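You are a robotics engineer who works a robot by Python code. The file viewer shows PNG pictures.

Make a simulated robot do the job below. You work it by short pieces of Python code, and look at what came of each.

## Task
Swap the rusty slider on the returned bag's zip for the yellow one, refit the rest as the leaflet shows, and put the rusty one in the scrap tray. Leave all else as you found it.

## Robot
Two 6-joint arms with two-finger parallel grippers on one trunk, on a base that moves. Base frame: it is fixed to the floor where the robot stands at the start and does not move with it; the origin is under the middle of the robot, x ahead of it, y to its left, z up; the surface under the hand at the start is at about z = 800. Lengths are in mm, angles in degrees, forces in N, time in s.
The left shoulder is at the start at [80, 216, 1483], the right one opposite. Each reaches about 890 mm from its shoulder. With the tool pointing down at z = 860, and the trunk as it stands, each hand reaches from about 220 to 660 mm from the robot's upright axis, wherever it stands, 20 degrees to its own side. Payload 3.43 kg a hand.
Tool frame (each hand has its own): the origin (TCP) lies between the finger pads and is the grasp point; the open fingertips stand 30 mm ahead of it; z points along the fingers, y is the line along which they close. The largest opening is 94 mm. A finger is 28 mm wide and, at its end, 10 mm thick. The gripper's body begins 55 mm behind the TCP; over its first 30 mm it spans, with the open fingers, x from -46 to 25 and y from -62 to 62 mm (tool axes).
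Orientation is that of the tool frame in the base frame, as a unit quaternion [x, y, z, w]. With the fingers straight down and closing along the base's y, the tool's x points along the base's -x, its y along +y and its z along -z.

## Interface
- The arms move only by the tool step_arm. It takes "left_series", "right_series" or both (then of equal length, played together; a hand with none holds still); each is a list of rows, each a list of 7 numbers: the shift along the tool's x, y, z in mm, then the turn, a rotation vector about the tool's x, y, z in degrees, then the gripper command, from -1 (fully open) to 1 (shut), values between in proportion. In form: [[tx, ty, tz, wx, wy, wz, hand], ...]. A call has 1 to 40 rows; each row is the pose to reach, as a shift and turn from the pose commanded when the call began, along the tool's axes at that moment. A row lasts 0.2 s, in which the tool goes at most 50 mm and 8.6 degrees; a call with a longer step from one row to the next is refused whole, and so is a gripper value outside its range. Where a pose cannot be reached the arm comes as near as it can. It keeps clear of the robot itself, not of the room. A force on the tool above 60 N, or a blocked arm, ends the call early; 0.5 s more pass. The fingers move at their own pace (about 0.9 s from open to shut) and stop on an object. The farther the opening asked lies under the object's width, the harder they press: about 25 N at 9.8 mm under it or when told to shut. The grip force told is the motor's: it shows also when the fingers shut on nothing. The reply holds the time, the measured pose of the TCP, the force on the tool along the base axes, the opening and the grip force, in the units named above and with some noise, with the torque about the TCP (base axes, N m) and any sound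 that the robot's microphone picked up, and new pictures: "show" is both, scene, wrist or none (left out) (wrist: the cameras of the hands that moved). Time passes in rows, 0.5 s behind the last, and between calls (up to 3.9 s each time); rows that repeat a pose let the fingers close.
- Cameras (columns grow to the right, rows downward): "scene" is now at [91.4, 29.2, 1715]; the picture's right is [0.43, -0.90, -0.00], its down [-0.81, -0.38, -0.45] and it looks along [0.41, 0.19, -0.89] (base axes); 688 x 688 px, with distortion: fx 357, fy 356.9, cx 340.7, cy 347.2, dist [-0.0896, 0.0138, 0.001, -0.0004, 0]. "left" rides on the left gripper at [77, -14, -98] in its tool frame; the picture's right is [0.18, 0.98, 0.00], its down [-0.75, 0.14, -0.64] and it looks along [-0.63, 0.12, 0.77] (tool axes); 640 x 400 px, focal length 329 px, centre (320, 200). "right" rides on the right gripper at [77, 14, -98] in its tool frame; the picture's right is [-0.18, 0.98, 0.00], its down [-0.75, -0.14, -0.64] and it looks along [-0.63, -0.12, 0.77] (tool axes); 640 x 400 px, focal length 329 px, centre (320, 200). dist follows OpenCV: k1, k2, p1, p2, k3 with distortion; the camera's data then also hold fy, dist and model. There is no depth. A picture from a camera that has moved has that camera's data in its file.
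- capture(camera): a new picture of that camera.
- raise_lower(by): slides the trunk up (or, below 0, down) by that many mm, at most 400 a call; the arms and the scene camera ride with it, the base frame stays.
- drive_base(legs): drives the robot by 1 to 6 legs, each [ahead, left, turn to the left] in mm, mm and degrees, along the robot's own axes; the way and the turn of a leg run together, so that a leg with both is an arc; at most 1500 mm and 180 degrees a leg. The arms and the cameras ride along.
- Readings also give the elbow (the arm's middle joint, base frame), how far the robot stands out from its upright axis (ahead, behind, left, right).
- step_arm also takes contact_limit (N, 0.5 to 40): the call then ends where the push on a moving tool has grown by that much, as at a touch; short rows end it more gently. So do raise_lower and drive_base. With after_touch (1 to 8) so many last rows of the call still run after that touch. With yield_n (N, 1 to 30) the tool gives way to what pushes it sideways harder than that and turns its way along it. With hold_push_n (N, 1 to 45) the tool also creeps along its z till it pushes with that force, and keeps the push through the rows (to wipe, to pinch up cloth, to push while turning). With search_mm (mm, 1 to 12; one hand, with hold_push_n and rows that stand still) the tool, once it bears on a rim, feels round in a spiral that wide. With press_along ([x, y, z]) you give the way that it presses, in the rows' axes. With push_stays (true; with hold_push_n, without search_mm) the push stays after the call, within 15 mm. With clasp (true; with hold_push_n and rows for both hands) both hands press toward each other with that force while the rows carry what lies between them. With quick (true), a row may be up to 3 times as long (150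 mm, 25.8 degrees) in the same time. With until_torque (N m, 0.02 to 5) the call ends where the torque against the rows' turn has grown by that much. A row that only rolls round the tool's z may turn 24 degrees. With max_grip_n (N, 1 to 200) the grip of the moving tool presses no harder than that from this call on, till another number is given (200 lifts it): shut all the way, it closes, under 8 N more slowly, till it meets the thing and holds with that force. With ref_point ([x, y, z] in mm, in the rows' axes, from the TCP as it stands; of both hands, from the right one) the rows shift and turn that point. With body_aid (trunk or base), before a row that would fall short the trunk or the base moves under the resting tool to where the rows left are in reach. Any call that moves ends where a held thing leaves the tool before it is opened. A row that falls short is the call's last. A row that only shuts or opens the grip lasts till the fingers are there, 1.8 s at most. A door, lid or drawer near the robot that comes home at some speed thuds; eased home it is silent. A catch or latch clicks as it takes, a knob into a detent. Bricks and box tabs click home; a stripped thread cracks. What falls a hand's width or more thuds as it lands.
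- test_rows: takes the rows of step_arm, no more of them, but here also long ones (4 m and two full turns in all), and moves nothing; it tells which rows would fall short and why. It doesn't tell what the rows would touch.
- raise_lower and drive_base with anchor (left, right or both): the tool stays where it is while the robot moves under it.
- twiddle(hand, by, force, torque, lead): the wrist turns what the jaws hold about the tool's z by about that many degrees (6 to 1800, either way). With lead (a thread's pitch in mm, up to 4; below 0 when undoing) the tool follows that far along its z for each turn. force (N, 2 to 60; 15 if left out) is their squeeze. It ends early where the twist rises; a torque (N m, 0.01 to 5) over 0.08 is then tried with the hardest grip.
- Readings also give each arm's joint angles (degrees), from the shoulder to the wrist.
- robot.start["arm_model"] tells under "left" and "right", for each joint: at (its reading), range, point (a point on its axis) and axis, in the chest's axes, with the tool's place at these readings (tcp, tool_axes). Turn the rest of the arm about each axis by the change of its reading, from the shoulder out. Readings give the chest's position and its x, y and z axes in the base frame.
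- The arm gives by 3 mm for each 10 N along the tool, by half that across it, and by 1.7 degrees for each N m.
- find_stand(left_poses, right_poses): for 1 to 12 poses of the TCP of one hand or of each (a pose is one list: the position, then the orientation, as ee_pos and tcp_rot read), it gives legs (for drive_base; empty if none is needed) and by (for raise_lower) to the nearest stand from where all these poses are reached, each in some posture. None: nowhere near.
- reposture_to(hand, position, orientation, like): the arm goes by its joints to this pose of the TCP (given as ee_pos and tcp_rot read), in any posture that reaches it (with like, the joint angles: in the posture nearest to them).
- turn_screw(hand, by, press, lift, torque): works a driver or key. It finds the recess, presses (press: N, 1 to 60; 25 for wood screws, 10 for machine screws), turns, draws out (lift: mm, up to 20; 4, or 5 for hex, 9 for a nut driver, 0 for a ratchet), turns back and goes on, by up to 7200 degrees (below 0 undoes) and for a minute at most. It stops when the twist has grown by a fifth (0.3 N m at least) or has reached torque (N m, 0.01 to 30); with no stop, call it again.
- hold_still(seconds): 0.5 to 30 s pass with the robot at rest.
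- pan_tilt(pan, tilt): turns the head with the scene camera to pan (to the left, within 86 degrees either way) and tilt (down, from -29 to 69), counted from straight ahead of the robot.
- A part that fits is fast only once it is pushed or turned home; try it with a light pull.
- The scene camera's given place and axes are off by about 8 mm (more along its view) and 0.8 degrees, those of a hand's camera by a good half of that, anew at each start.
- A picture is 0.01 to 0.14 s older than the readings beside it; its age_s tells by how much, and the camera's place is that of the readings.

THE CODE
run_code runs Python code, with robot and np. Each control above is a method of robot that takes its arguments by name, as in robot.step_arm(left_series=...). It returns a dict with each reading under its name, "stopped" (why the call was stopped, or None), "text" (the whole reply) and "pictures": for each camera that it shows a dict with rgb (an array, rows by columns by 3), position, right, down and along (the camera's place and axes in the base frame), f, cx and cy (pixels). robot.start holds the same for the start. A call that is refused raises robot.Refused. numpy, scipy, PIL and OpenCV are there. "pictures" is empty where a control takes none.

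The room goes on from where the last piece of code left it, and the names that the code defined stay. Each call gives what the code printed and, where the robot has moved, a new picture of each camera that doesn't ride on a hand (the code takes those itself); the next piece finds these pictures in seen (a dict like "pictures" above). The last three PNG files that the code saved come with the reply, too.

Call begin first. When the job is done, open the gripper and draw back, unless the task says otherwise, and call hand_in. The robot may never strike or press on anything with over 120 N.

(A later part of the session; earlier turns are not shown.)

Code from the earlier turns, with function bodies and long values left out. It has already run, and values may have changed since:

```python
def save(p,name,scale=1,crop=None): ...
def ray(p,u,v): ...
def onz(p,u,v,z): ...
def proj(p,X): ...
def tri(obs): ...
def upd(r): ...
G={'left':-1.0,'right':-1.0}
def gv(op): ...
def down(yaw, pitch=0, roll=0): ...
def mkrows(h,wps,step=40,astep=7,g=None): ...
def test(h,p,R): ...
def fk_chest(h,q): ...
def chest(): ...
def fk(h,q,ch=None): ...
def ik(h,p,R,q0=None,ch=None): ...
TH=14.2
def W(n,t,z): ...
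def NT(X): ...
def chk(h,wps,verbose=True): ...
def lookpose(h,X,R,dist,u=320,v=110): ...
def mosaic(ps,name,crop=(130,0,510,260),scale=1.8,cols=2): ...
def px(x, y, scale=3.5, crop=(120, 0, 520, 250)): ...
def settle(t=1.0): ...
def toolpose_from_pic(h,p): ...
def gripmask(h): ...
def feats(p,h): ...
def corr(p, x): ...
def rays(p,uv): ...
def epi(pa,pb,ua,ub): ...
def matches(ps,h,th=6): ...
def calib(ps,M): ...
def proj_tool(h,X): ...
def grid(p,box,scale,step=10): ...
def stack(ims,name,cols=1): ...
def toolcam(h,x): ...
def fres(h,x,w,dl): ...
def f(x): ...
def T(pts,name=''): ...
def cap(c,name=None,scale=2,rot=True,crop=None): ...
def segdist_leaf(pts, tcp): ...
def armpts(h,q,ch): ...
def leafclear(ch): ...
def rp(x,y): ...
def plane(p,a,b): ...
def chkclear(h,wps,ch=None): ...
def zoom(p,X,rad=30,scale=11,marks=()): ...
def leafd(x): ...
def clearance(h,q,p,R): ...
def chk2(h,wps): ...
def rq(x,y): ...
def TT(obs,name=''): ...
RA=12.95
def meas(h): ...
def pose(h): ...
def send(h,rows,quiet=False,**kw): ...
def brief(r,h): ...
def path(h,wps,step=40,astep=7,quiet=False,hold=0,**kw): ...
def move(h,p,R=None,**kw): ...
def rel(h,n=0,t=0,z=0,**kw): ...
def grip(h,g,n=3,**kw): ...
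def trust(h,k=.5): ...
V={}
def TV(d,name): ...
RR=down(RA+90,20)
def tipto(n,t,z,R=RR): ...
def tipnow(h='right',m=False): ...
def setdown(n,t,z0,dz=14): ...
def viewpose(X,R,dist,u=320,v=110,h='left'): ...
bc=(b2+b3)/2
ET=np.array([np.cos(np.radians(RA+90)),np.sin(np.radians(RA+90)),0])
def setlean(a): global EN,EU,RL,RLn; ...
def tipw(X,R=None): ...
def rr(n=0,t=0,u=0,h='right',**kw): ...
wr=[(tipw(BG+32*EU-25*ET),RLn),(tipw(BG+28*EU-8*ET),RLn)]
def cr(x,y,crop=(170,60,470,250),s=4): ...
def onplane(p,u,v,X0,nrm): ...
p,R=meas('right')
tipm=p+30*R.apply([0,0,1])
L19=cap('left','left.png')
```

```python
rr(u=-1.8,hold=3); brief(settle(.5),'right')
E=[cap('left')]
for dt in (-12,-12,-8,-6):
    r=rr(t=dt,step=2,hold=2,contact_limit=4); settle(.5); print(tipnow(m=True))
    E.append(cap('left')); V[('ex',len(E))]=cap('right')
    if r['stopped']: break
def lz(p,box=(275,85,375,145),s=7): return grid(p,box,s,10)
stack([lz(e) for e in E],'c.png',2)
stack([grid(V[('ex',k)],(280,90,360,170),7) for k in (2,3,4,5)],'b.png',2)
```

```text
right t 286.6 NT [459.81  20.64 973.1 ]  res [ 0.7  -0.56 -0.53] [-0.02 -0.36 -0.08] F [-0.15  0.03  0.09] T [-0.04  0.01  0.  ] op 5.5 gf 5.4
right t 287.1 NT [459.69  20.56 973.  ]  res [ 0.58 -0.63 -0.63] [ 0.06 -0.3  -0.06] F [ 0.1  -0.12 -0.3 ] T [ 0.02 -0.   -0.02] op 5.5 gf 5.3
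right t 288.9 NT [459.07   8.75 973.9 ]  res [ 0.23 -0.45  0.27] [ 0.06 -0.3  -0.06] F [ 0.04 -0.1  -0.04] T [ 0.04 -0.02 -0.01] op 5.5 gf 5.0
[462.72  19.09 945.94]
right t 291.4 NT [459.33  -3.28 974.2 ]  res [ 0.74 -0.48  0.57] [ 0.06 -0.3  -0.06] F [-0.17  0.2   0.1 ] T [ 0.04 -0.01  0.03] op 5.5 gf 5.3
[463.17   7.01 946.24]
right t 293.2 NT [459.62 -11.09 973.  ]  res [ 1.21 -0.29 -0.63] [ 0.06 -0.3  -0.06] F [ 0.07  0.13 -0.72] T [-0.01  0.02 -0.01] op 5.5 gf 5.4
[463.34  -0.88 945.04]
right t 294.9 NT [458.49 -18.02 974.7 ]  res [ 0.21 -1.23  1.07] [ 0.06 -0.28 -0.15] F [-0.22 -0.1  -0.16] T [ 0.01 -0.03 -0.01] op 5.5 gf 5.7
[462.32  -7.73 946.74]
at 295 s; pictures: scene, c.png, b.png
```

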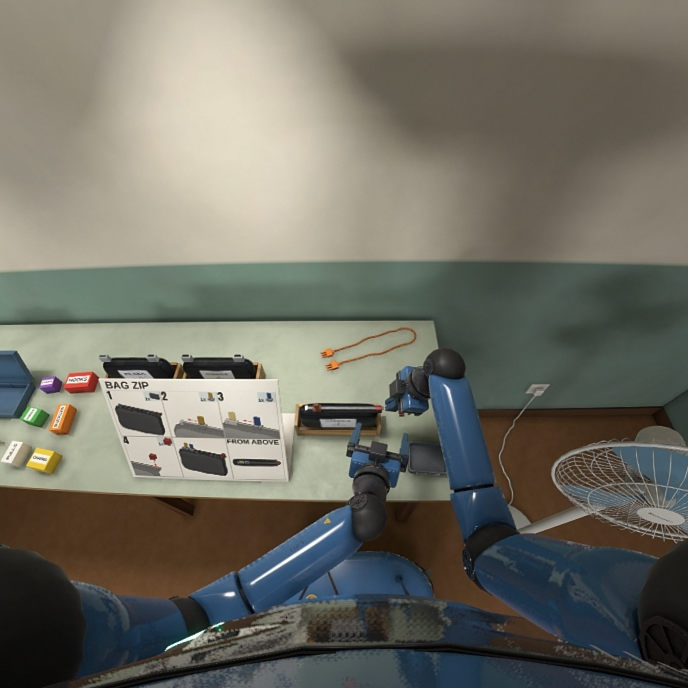

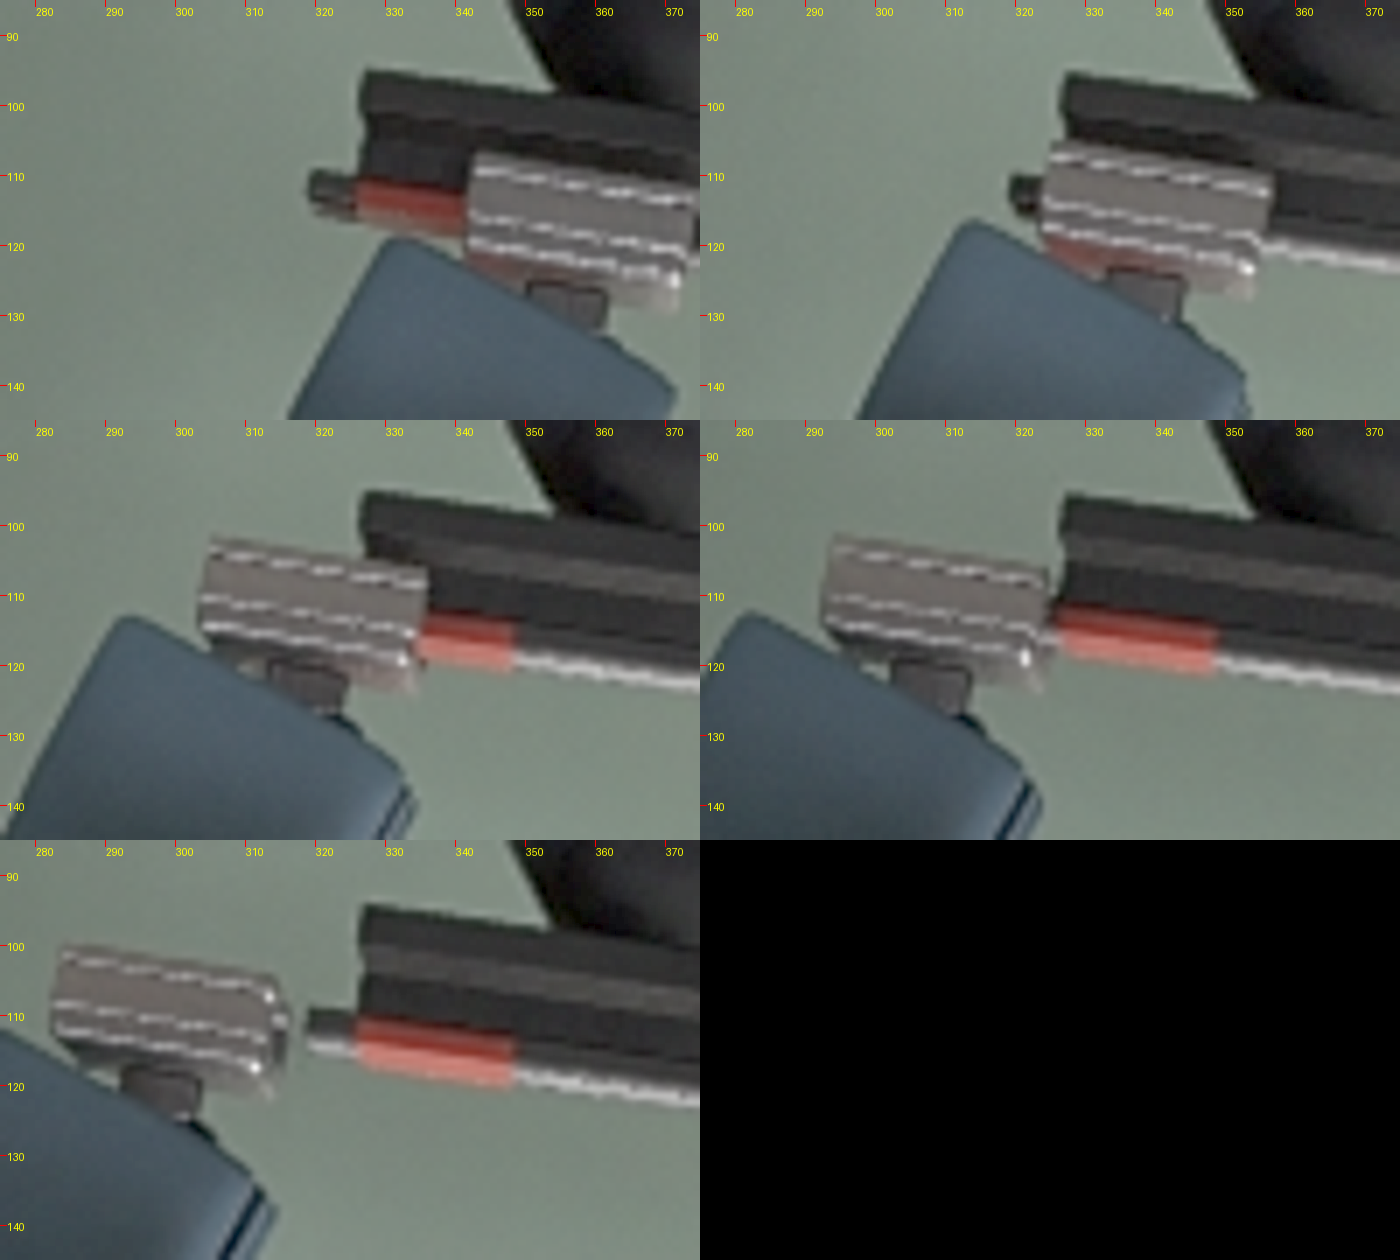

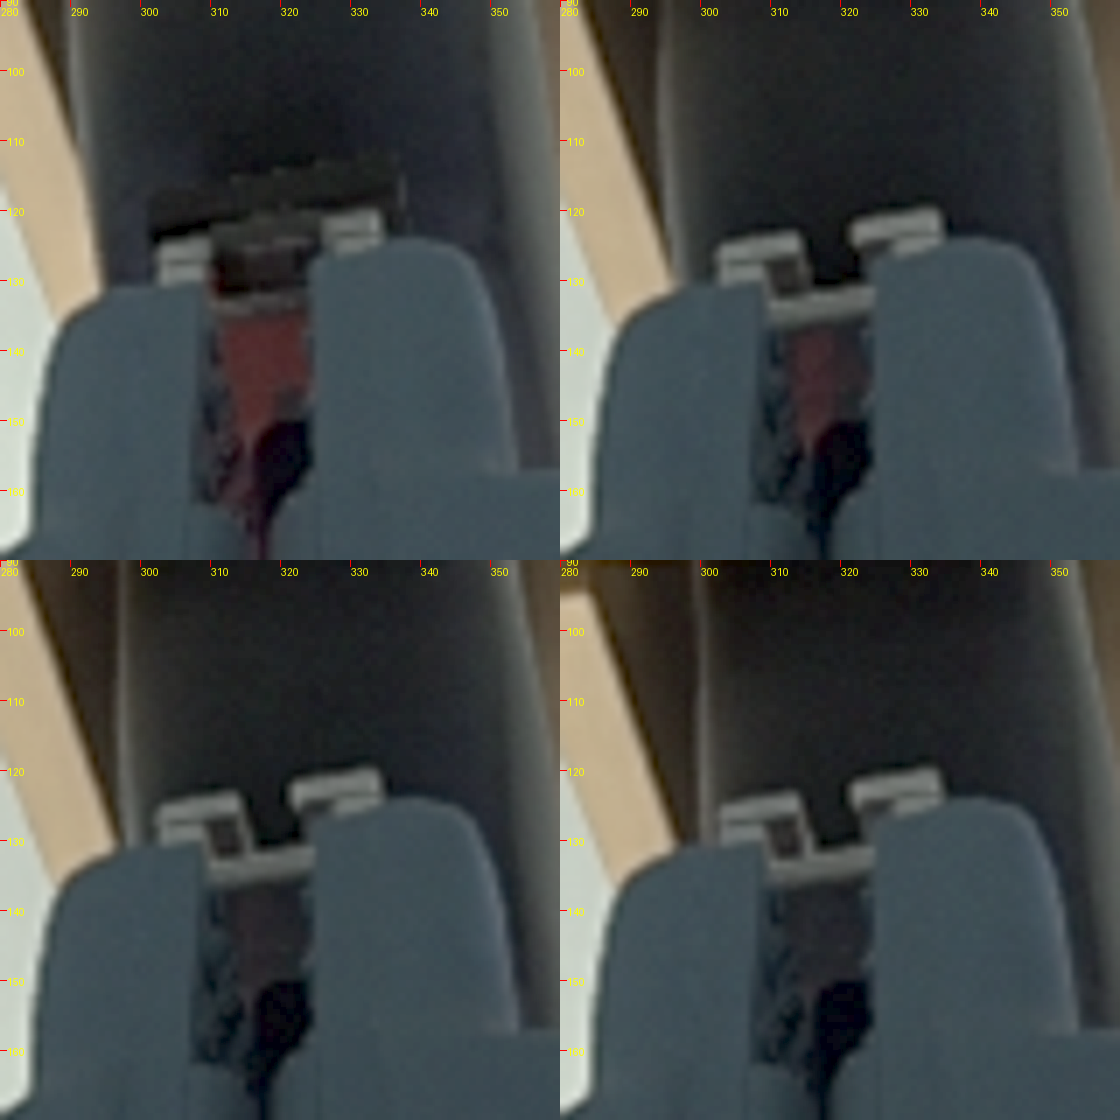

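```python
EXIT=pose('right'); LVIEW=pose('left'); print(tipnow())
rr(t=-15,step=5)
move('left',LVIEW[0]+W(-40,70,10),None,step=20)
move('right',tipto(455,-45,935),RR,step=10,astep=3)
setdown(452,-50,822)
V[19]=cap('right','b.png',scale=4,crop=(170,60,470,250))
```

```text
[461.84  -6.61 945.64]
right t 296.5 NT [457.62 -31.63 974.3 ]  res [-0.33  0.16  0.67] [ 0.04 -0.43 -0.18] F [-0.1   0.44 -0.7 ] T [-0.02  0.01  0.01] op 5.5 gf 5.3
left t 297.9 NT [322.18  99.61 993.6 ]  res [ 0.35  3.39 -0.06] [0.33 0.28 0.15] F [0.36 0.22 0.5 ] T [0. 0. 0.] op 93.8 gf 0.0
right t 299.4 NT [455.54 -56.16 962.6 ]  res [ 0.77 -0.91 -0.59] [ 0.03 -0.34 -0.31] F [-0.51  0.03  0.3 ] T [-0.01 -0.02  0.  ] op 5.5 gf 5.5
right ik 0 qend [  0.69  11.55   0.    64.06  20.61 -76.31 -94.49] leaf clearance arm/hand [308 267] at [3 2] of 5
right t 301.5 NT [450.72 -62.16 849.1 ]  res [-1.05 -1.91 -1.09] [ 0.03 -0.34 -0.31] F [ 0.21 -0.05 -0.4 ] T [ 0.05  0.04 -0.01] op 5.5 gf 5.5
right t 304.0 NT [453.54 -61.23 840.8 ]  F [-0.14  0.24  0.3 ] T [-0.01  0.01  0.  ] op 5.5 gf 5.2
  > stopped in row 10 (right hand): the force on the tool changed by as much as was asked; the commanded pose now lies on the row's line, as far along as the tool got
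right t 304.5 NT [453.44 -61.2  840.8 ]  F [ 0.22 -0.15  0.38] T [-0.04 -0.01  0.02] op 5.5 gf 5.9
tip [453.89 -50.93 812.62]
at 305 s; pictures: scene, b.png
```

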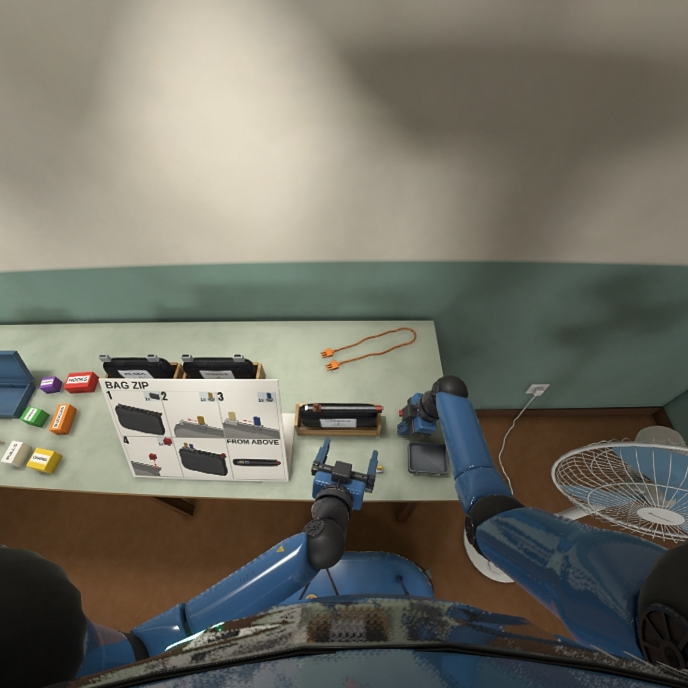

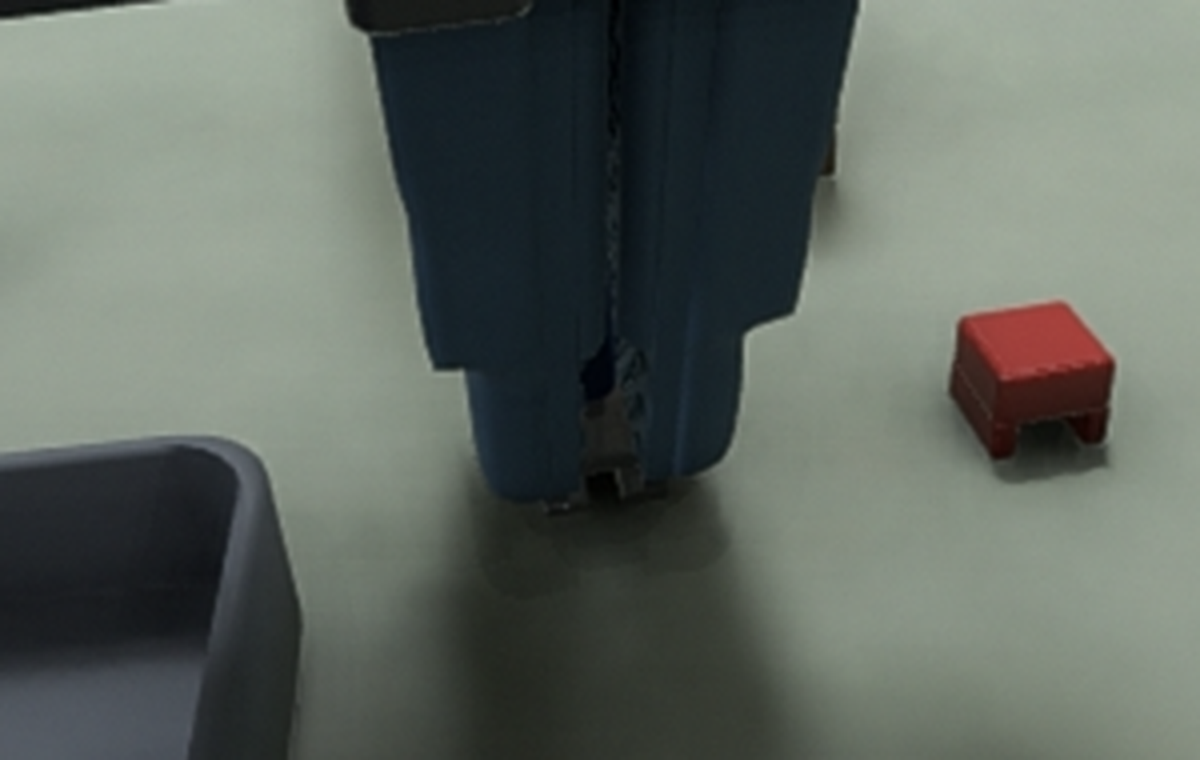

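```python
BLUESPOT=tipnow(m=True)
grip('right',gv(26),4)
V[20]=cap('right')
rel('right',z=45,step=10,hold=1); settle(.3)
V[21]=cap('right','b.png',scale=4,crop=(170,40,470,230))
wr=[(tipto(462,-45,960),RR),(tipto(462,-30,985),RLn),(tipto(462,130,985),RLn)]
assert chk2('right',wr); print(robot.test_rows(right_series=mkrows('right',wr,20,6))['text'])
path('right',wr,step=20,hold=2); settle(.7)
V[22]=cap('right','a.png',scale=4,crop=(170,60,470,250)); L20=cap('left')
stack([zoom(V[22],W(465,175,950),40,9),zoom(L20,W(465,175,950),40,9)],'c.png',2)
```

```text
right t 306.1 NT [453.66 -61.15 840.6 ]  res [ 0.22  0.05 -0.2 ] [0. 0. 0.] F [0.1  0.   0.27] T [ 0.03 -0.01  0.01] op 25.5 gf 0.0
right t 307.5 NT [453.81 -60.99 886.9 ]  res [0.36 0.22 1.1 ] [-0.14  0.12  0.35] F [ 0.53 -0.75  0.1 ] T [0.   0.01 0.  ] op 25.5 gf 0.1
Traceback (most recent call last):
  File "code74", line 5, in <module>
    rel('right',z=45,step=10,hold=1); settle(.3)
                                      ~~~~~~^^^^
  File "code17", line 2, in settle
    def settle(t=1.0): return upd(robot.hold_still(seconds=t))
                                  ~~~~~~~~~~~~~~~~^^^^^^^^^^^
Refused: 0.3 is not a number from 0.5 to 30
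at 308 s; pictures: scene
```

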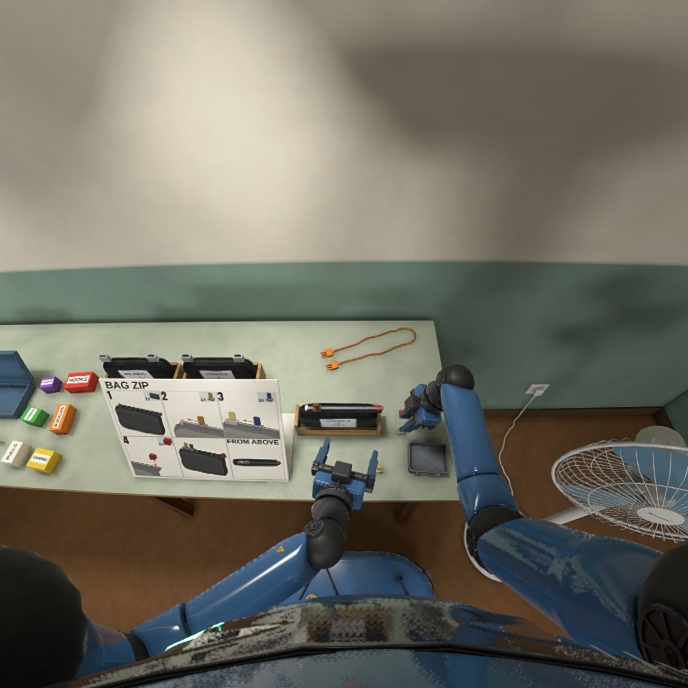

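```python
settle(.5)
V[21]=cap('right','b.png',scale=4,crop=(170,40,470,230))
wr=[(tipto(462,-45,960),RR),(tipto(462,-30,985),RLn),(tipto(462,130,985),RLn)]
assert chk2('right',wr); tx=robot.test_rows(right_series=mkrows('right',wr,20,6))['text']; print(tx); assert 'every' in tx
path('right',wr,step=20,hold=2); settle(.7)
V[22]=cap('right','a.png',scale=4,crop=(170,60,470,250)); L20=cap('left')
stack([zoom(V[22],W(465,175,950),40,9),zoom(L20,W(465,175,950),40,9)],'c.png',2)
```

```text
right ik 0 qend [-23.99  12.59   0.    92.09  15.19 -89.91 -64.01] leaf clearance arm/hand [175  88] at [13 13] of 14
every row is in reach
right t 311.9 NT [ 461.33  120.82 1013.3 ]  res [-0.44  1.08  0.11] [-0.14  0.12  0.07] F [0.16 0.21 0.21] T [ 0.01  0.02 -0.01] op 25.5 gf 0.0
at 313 s; pictures: scene, b.png, a.png, c.png
```

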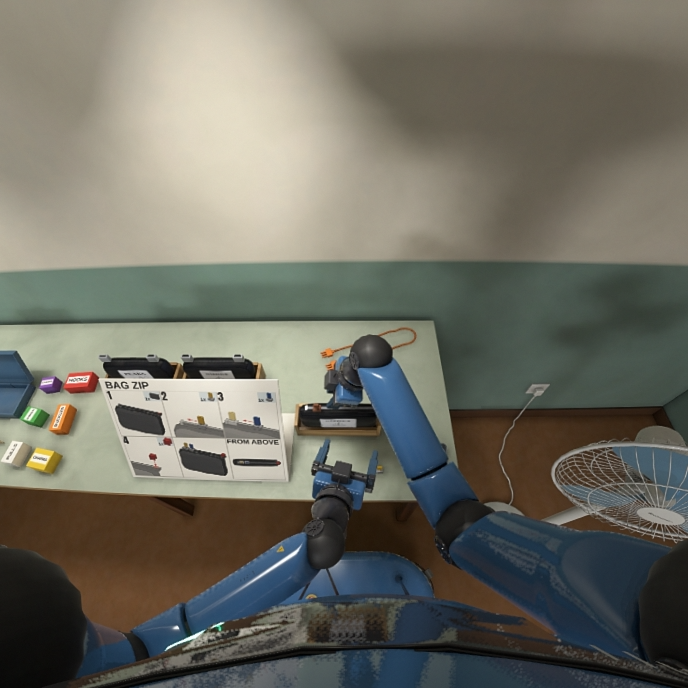

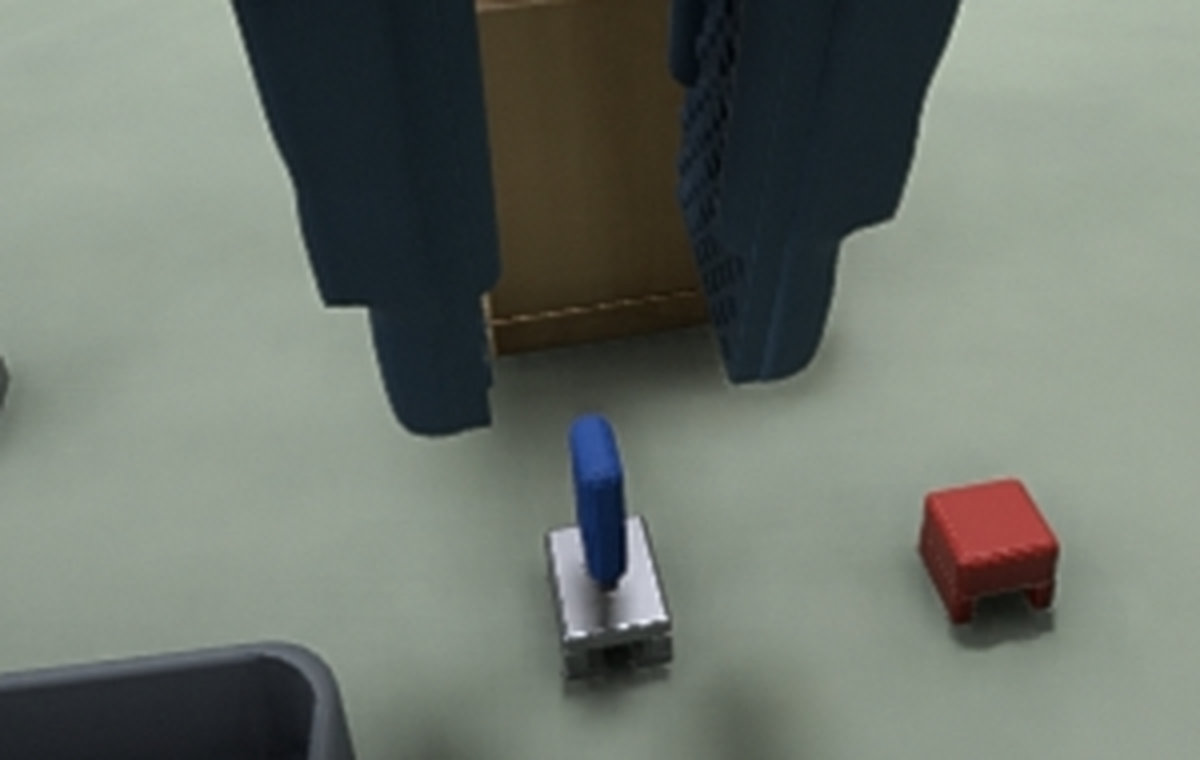

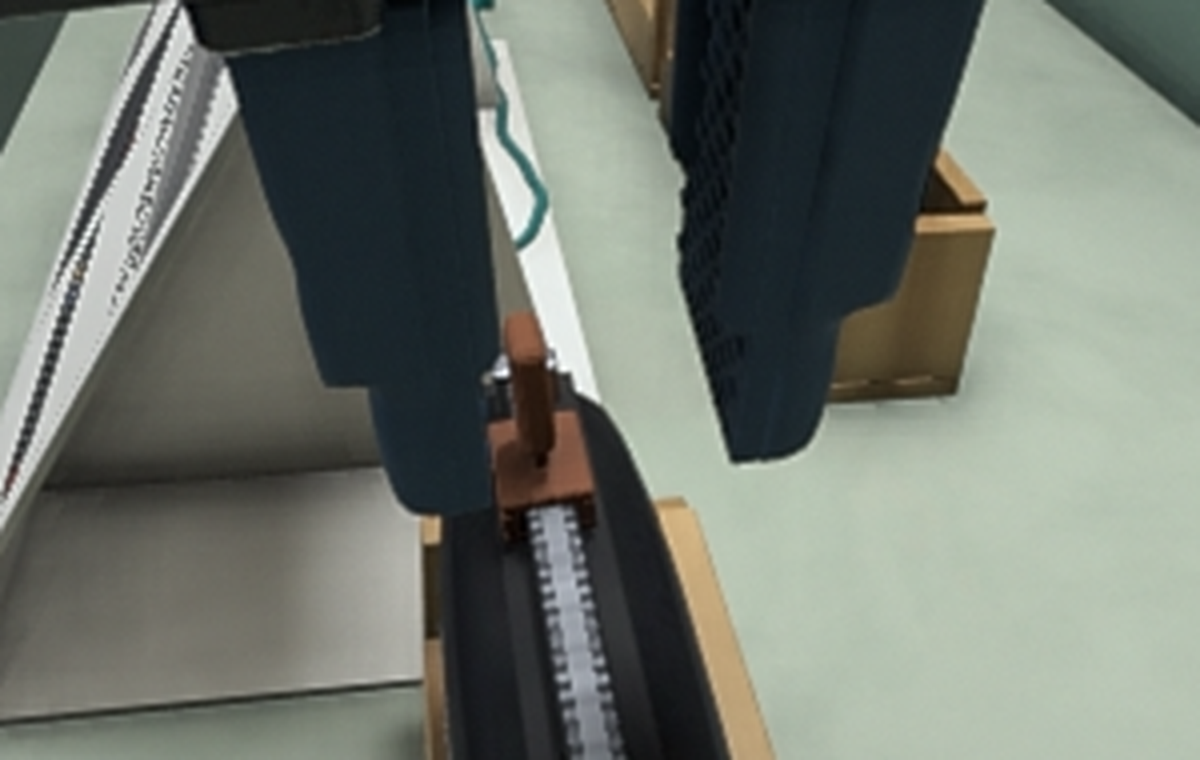

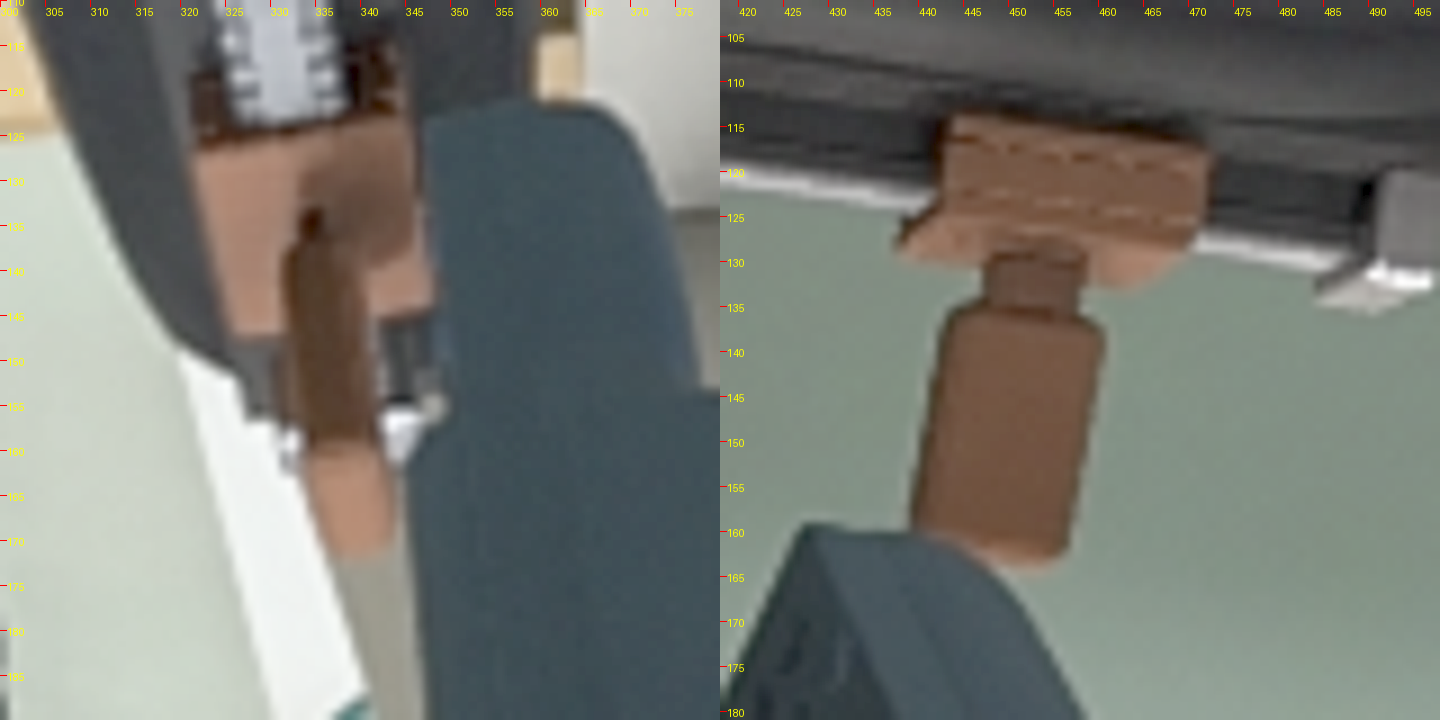

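```python
C=[TT([(V[22],*a),(L20,*b)]) for a,b in [((344.5,122.5),(442.5,124.5)),((321.3,126.5),(437,129)),((348.5,143.7),(471.5,128)),((325.7,147.3),(463.5,133))]]
rc=np.mean(C,0); print(rc)
RG=W(*rc)+6*EU-3*ET
wr=[(tipw(RG+28*EU-8*ET),RLn)]
assert chk2('right',wr+[(tipw(RG),RLn)])
path('right',wr,step=10,hold=2,contact_limit=4)
move('right',tipw(RG),RLn,step=5,hold=2,contact_limit=3); brief(settle(.7),'right'); print(tipnow(m=True),NT(RG))
V[23]=cap('right','a.png',scale=4,crop=(170,60,470,250))
```

```text
[460.8  160.72 939.64] [array([0. , 0.2]), array([-0.1, -0.1])]
 [475.14 159.95 941.9 ] [array([0. , 0.2]), array([-0.1, -0.1])]
 [460.68 180.95 939.48] [array([-0. , -0.1]), array([0. , 0.1])]
 [475.88 179.85 942.1 ] [array([0. , 0.1]), array([-0., -0.])]
[468.12 170.37 940.78]
right ik 0 qend [-28.26  15.16   0.    81.63  14.23 -81.21 -61.95] leaf clearance arm/hand [123  52] at [3 3] of 4
right t 314.4 NT [ 459.45  149.67 1003.9 ]  res [-0.85  0.39  1.36] [-0.14  0.12  0.07] F [-0.19  0.05 -0.16] T [ 0.01  0.01 -0.02] op 25.5 gf 0.0
right t 316.2 NT [463.24 159.33 975.1 ]  res [-0.55  2.13  0.37] [-0.14  0.12  0.07] F [ 0.22 -0.15 -0.19] T [ 0.03 -0.04  0.02] op 25.5 gf 0.0
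right t 316.9 NT [463.12 159.26 975.1 ]  res [-0.67  2.06  0.37] [-0.14  0.12  0.07] F [-0.16  0.22  0.07] T [ 0.02  0.01 -0.01] op 25.5 gf 0.1
[466.61 169.38 947.07] [467.35 167.39 946.74]
at 317 s; pictures: scene, a.png
```

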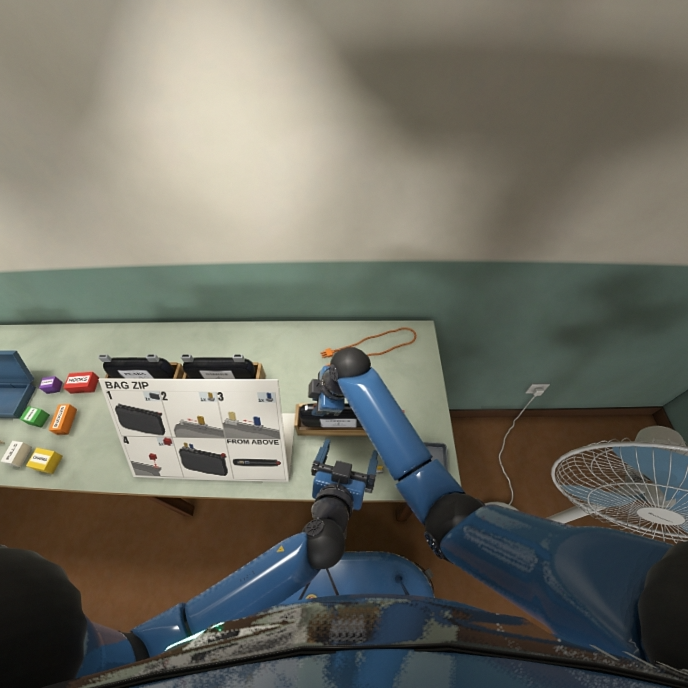

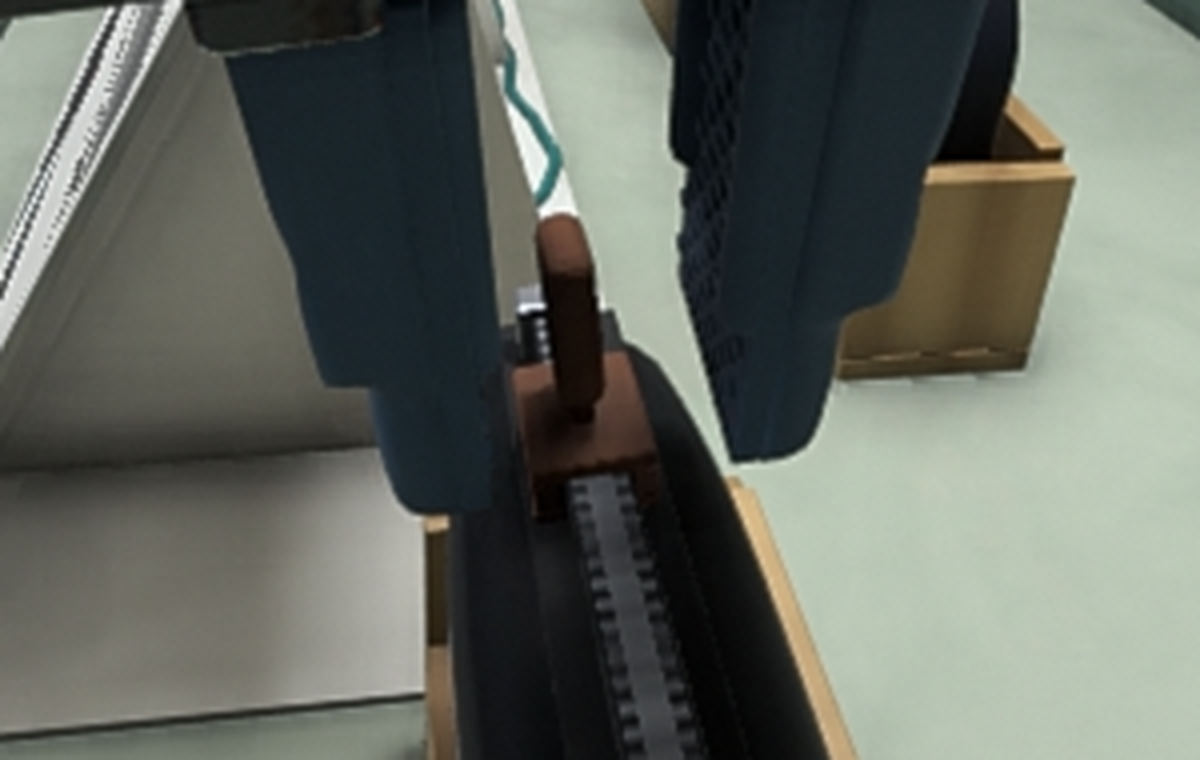

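```python
grip('right',gv(11),2)
grip('right',1,4,max_grip_n=20); brief(settle(.5),'right')
for i in range(5):
    r=rr(t=-27,step=4,hold=2,contact_limit=4)
    if r['stopped']: break
settle(.5); print(tipnow(m=True))
L21=cap('left','left.png')
```

```text
right t 317.9 NT [463.21 159.24 974.8 ]  res [-0.57  2.03  0.07] [-0.14  0.12  0.07] F [ 0.15 -0.04 -0.03] T [0.01 0.05 0.  ] op 10.4 gf 0.0
right t 319.3 NT [463.65 159.33 974.7 ]  res [-0.14  2.13 -0.03] [-0.3   0.14  0.07] F [ 0.01  0.03 -0.29] T [0.   0.01 0.  ] op 5.0 gf 25.4
right t 319.8 NT [463.53 159.26 974.7 ]  res [-0.26  2.06 -0.03] [-0.3   0.14  0.07] F [-0.1   0.04  0.12] T [ 0.    0.   -0.02] op 5.0 gf 25.1
right t 321.8 NT [463.36 132.48 975.9 ]  res [0.16 2.28 1.17] [-0.21  0.21  0.08] F [ 0.37  0.14 -0.16] T [-0.01  0.01  0.  ] op 5.0 gf 25.2
right t 323.8 NT [462.82 104.25 974.8 ]  res [0.21 1.04 0.07] [-0.3   0.14  0.07] F [-0.09  0.32 -0.84] T [0.01 0.01 0.  ] op 5.0 gf 24.9
right t 325.8 NT [460.6   77.58 974.7 ]  res [-1.42  1.36 -0.03] [-0.14  0.12  0.07] F [ 0.27  0.5  -1.44] T [ 0.05 -0.    0.  ] op 5.0 gf 25.6
right t 327.8 NT [461.4   51.38 974.4 ]  res [-0.03  2.16 -0.33] [-0.3   0.14  0.07] F [ 0.35 -0.15 -1.08] T [-0.   -0.01  0.  ] op 5.0 gf 25.8
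right t 329.8 NT [460.67  22.79 976.5 ]  res [-0.18  0.56  1.77] [-0.3   0.14  0.07] F [ 0.04  0.09 -1.15] T [-0.02  0.    0.03] op 5.0 gf 24.8
[464.15  32.83 948.55]
at 330 s; pictures: scene, left.png
```

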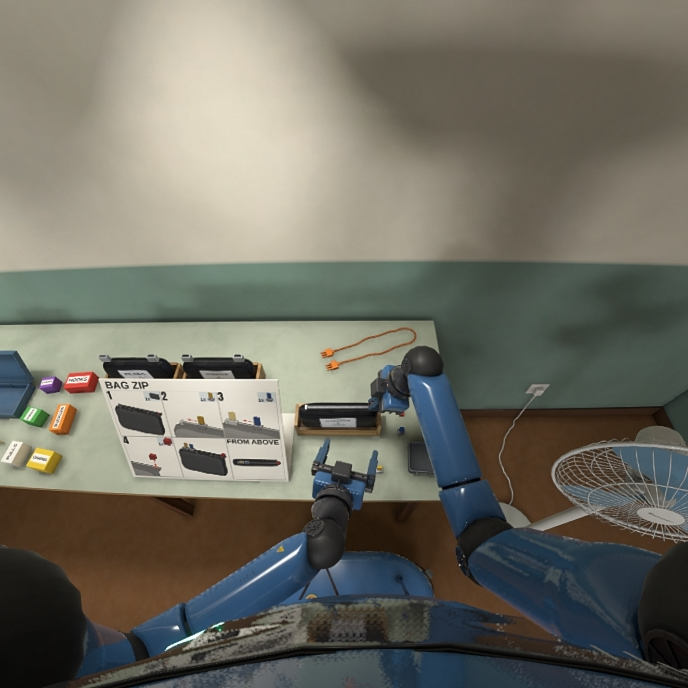

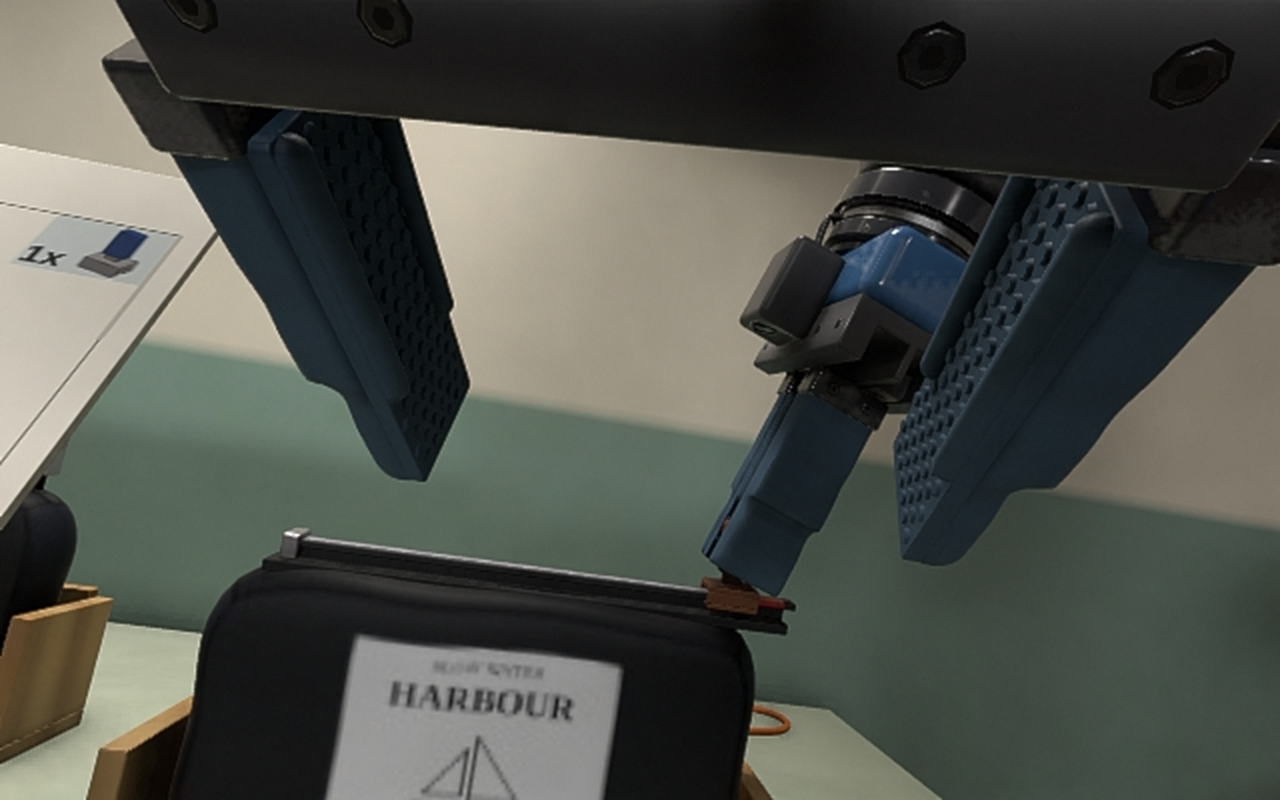

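```python
rr(u=-1.6,hold=2)
r=rr(t=-42,step=2,hold=2,contact_limit=4); assert not r['stopped']
r=rr(t=-20,step=5)
wr=[(tipto(430,-90,940),RR),(W(330,-110,915),down(TH+10,25))]
assert chk2('right',wr); tx=robot.test_rows(right_series=mkrows('right',wr,20,6))['text']; print(tx); assert 'every' in tx
path('right',wr,step=20,astep=6,hold=2); settle(.5)
V[24]=cap('right','a.png')
```

```text
right t 331.1 NT [460.33  23.91 973.8 ]  res [-0.7   1.68  0.66] [-0.28  0.3   0.09] F [-0.02 -0.23 -0.49] T [ 0.   -0.03  0.01] op 5.0 gf 25.0
right t 335.9 NT [459.77 -18.24 972.9 ]  res [-0.34  1.52 -0.24] [-0.3   0.14  0.07] F [ 0.33 -0.15 -0.2 ] T [ 0.01  0.02 -0.03] op 5.0 gf 25.0
right t 337.0 NT [458.58 -38.05 972.9 ]  res [-1.1   1.7  -0.24] [-0.21  0.21  0.08] F [-0.53  0.75  0.1 ] T [-0.02  0.01  0.01] op 5.0 gf 24.6
right ik 0 qend [ -0.12 -23.86   0.   110.04   4.73 -61.6  -11.23] leaf clearance arm/hand [321 267] at [0 0] of 17
every row is in reach
right t 341.1 NT [ 328.64 -109.26  915.4 ]  res [-1.36  0.74  0.4 ] [0.11 0.28 0.43] F [-0.    0.1   0.13] T [ 0.01  0.03 -0.02] op 5.0 gf 24.8
at 342 s; pictures: scene, a.png
```

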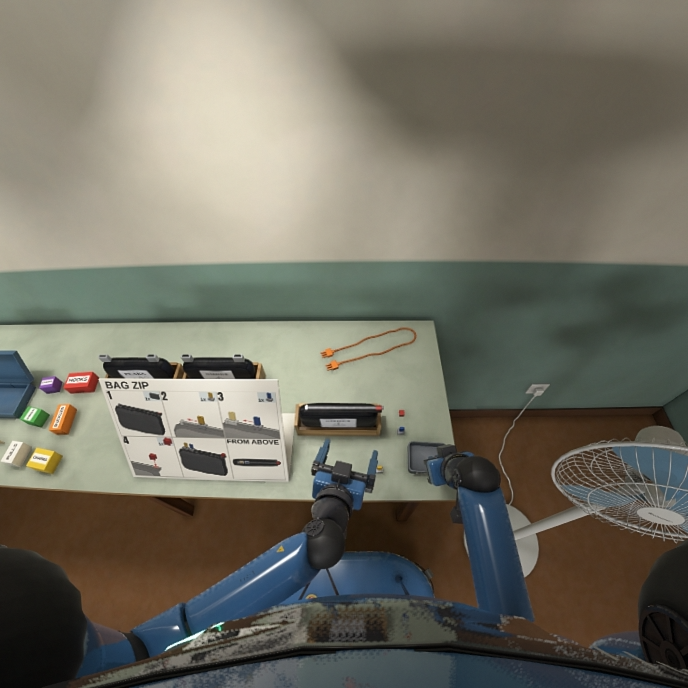

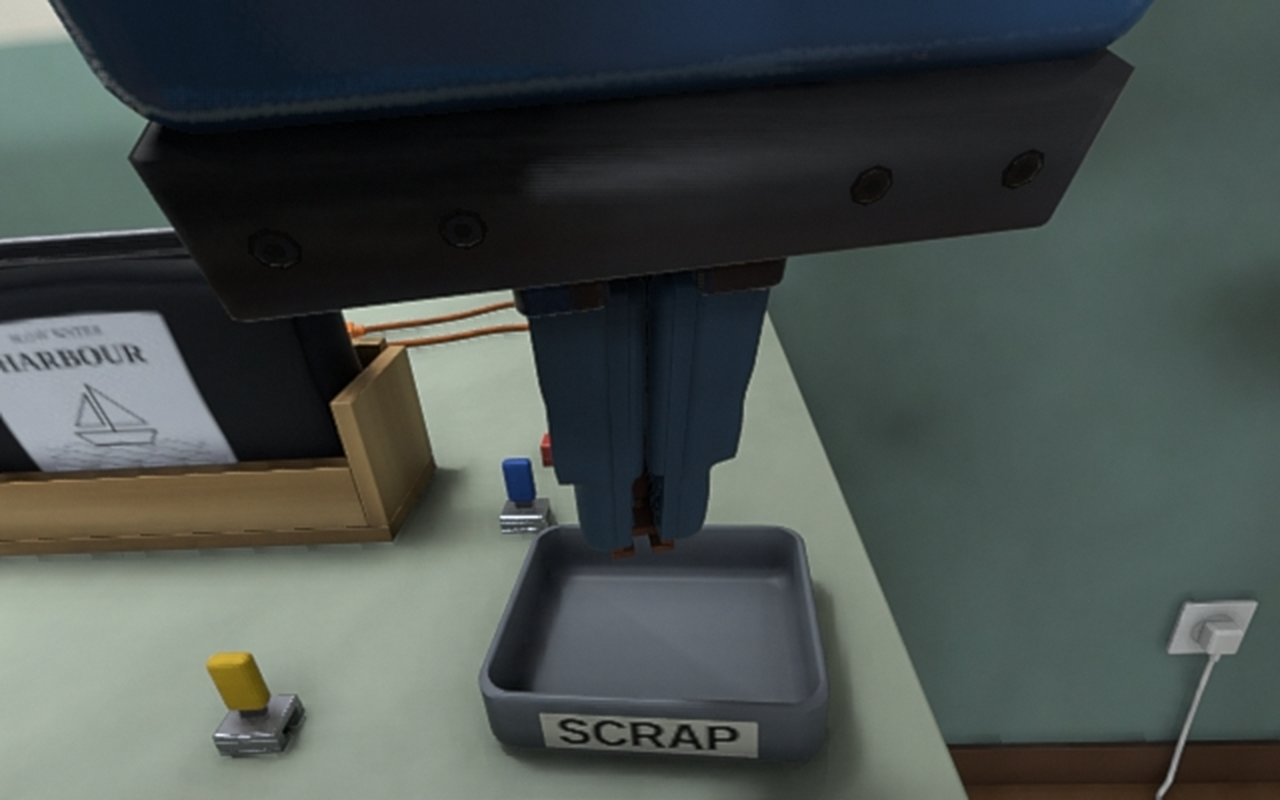

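```python
C=np.array([NT(onz(V[24],*rp(*a),824)) for a in [(482,693),(828,705),(800,527),(543,527)]]); print(C,C.mean(0)); tc=C.mean(0)
RT0=down(TH+5,20)
wr=[(tipto(tc[0]+3,tc[1],870,RT0),RT0),(tipto(tc[0]+3,tc[1],828,RT0),RT0)]
assert chk2('right',wr)
r=path('right',wr,step=12,hold=2,contact_limit=3); assert not r['stopped']
r=rel('right',z=-18,step=1,contact_limit=2); brief(settle(.5),'right'); print(tipnow(m=True))
V[25]=cap('right','a.png')
```

```text
[[ 340.58  -59.73  824.  ]
 [ 332.73 -153.87  824.  ]
 [ 407.96 -161.64  824.  ]
 [ 415.49  -65.8   824.  ]] [ 374.19 -110.26  824.  ]
right ik 0 qend [ -1.84 -13.83   0.    93.05   1.26 -59.27  -3.62] leaf clearance arm/hand [321 279] at [3 2] of 4
right t 345.5 NT [ 365.12 -109.82  856.9 ]  res [-1.85  1.33  0.71] [-0.14  0.26  0.3 ] F [-0.25  0.16 -0.44] T [ 0.03 -0.05 -0.01] op 5.0 gf 24.6
right t 348.8 NT [ 366.74 -110.34  845.2 ]  F [-0.7  -0.34  0.6 ] T [ 0.02 -0.    0.02] op 5.0 gf 25.3
  > stopped in row 14 (right hand): the force on the tool changed by as much as was asked; the commanded pose now lies on the row's line, as far along as the tool got
right t 349.3 NT [ 366.74 -110.34  845.2 ]  F [0.   0.01 0.97] T [-0.01  0.    0.01] op 5.0 gf 25.0
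[ 376.83 -109.46  816.96]
at 349 s; pictures: scene, a.png
```

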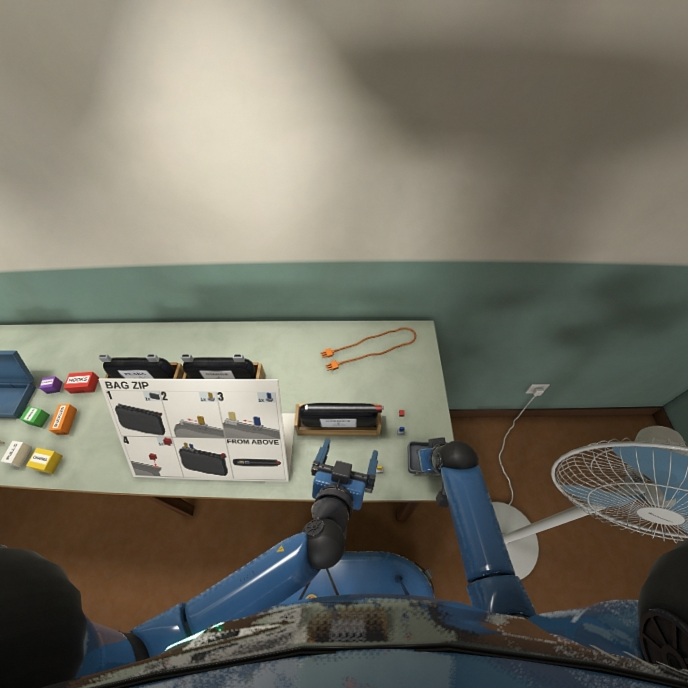

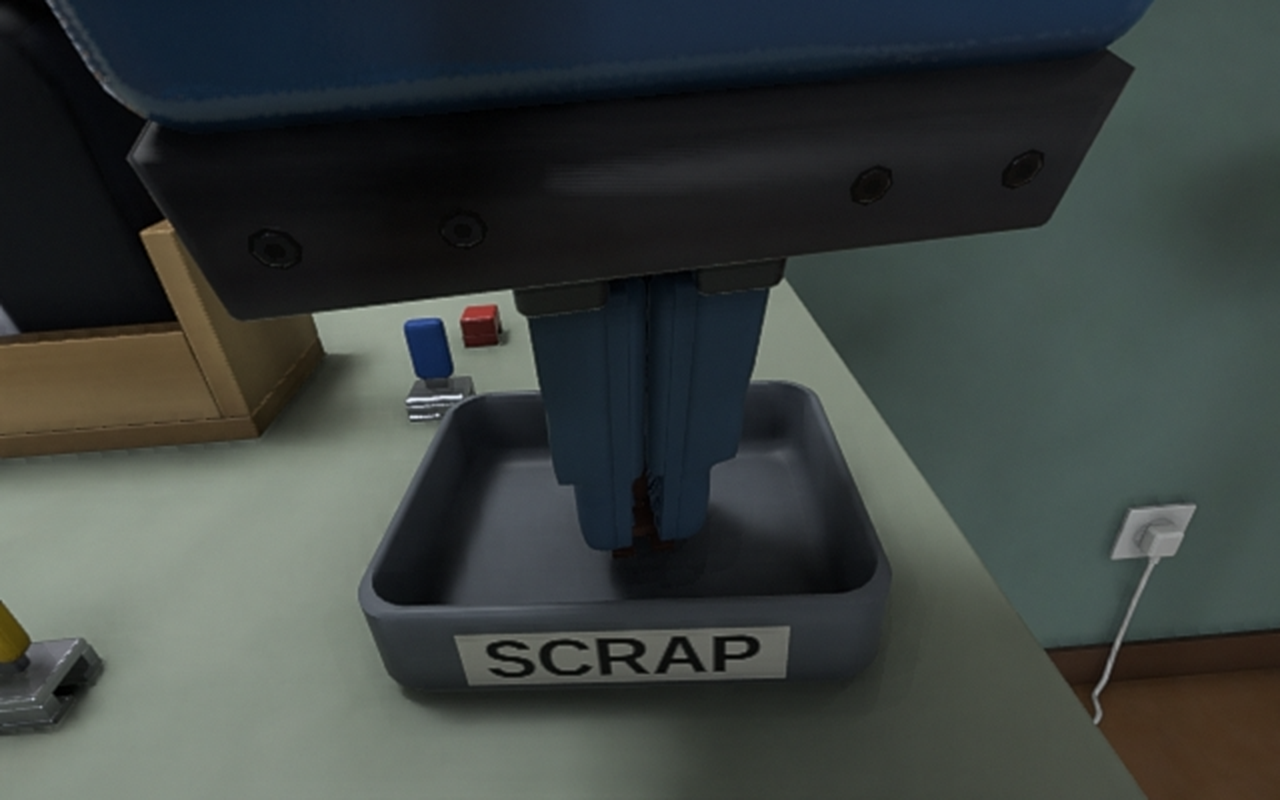

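```python
grip('right',gv(26),4)
rel('right',z=70,step=12,hold=1); settle(.5)
V[26]=cap('right','b.png')
wl=[(W(320,135,1050),None)]; assert chk2('left',[(wl[0][0],pose('left')[1])]); path('left',wl,step=20)
wr=[(tipto(365,-70,900),down(RA+50,20)),(tipto(350.3,-10,862),RR)]
assert chk2('right',wr); tx=robot.test_rows(right_series=mkrows('right',wr+[(tipto(350,15,814),RR)],20,6))['text']; print(tx); assert 'every' in tx
path('right',wr,step=15,astep=6,hold=2); settle(.7)
V[27]=cap('right','a.png',scale=4,crop=(170,40,470,230))
stack([zoom(V[27],W(350,18,815),40,10)],'c.png')
```

```text
right t 350.9 NT [ 366.84 -110.36  845.  ]  res [ 0.1  -0.02 -0.2 ] [0. 0. 0.] F [-0.13  0.02  0.07] T [0.03 0.01 0.  ] op 25.8 gf 0.0
right t 352.6 NT [ 366.13 -111.93  918.  ]  res [-0.61 -1.6   2.8 ] [ 0.11 -0.01  0.02] F [ 0.58  0.27 -0.1 ] T [-0.03 -0.    0.02] op 25.8 gf 0.0
left ik 0 qend [-49.79 -31.05   0.   123.56 -42.95 -46.49  51.84] leaf clearance arm/hand [254  90] at [0 1] of 3
left t 354.3 NT [ 318.38  135.95 1050.4 ]  res [-1.62  0.95  0.4 ] [0.38 0.27 0.05] F [-0.73 -0.85 -0.6 ] T [-0.02 -0.    0.  ] op 93.8 gf 0.0
right ik 0 qend [ -6.52  -6.86   0.    92.99  19.94 -83.74 -84.01] leaf clearance arm/hand [287 229] at [14 14] of 15
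every row is in reach
right t 357.9 NT [348.45 -19.16 889.6 ]  res [-1.63  1.1  -0.59] [-0.11 -0.19 -0.12] F [-0.13  0.09 -0.23] T [ 0.03  0.   -0.02] op 25.8 gf 0.2
at 359 s; pictures: scene, b.png, a.png, c.png
```

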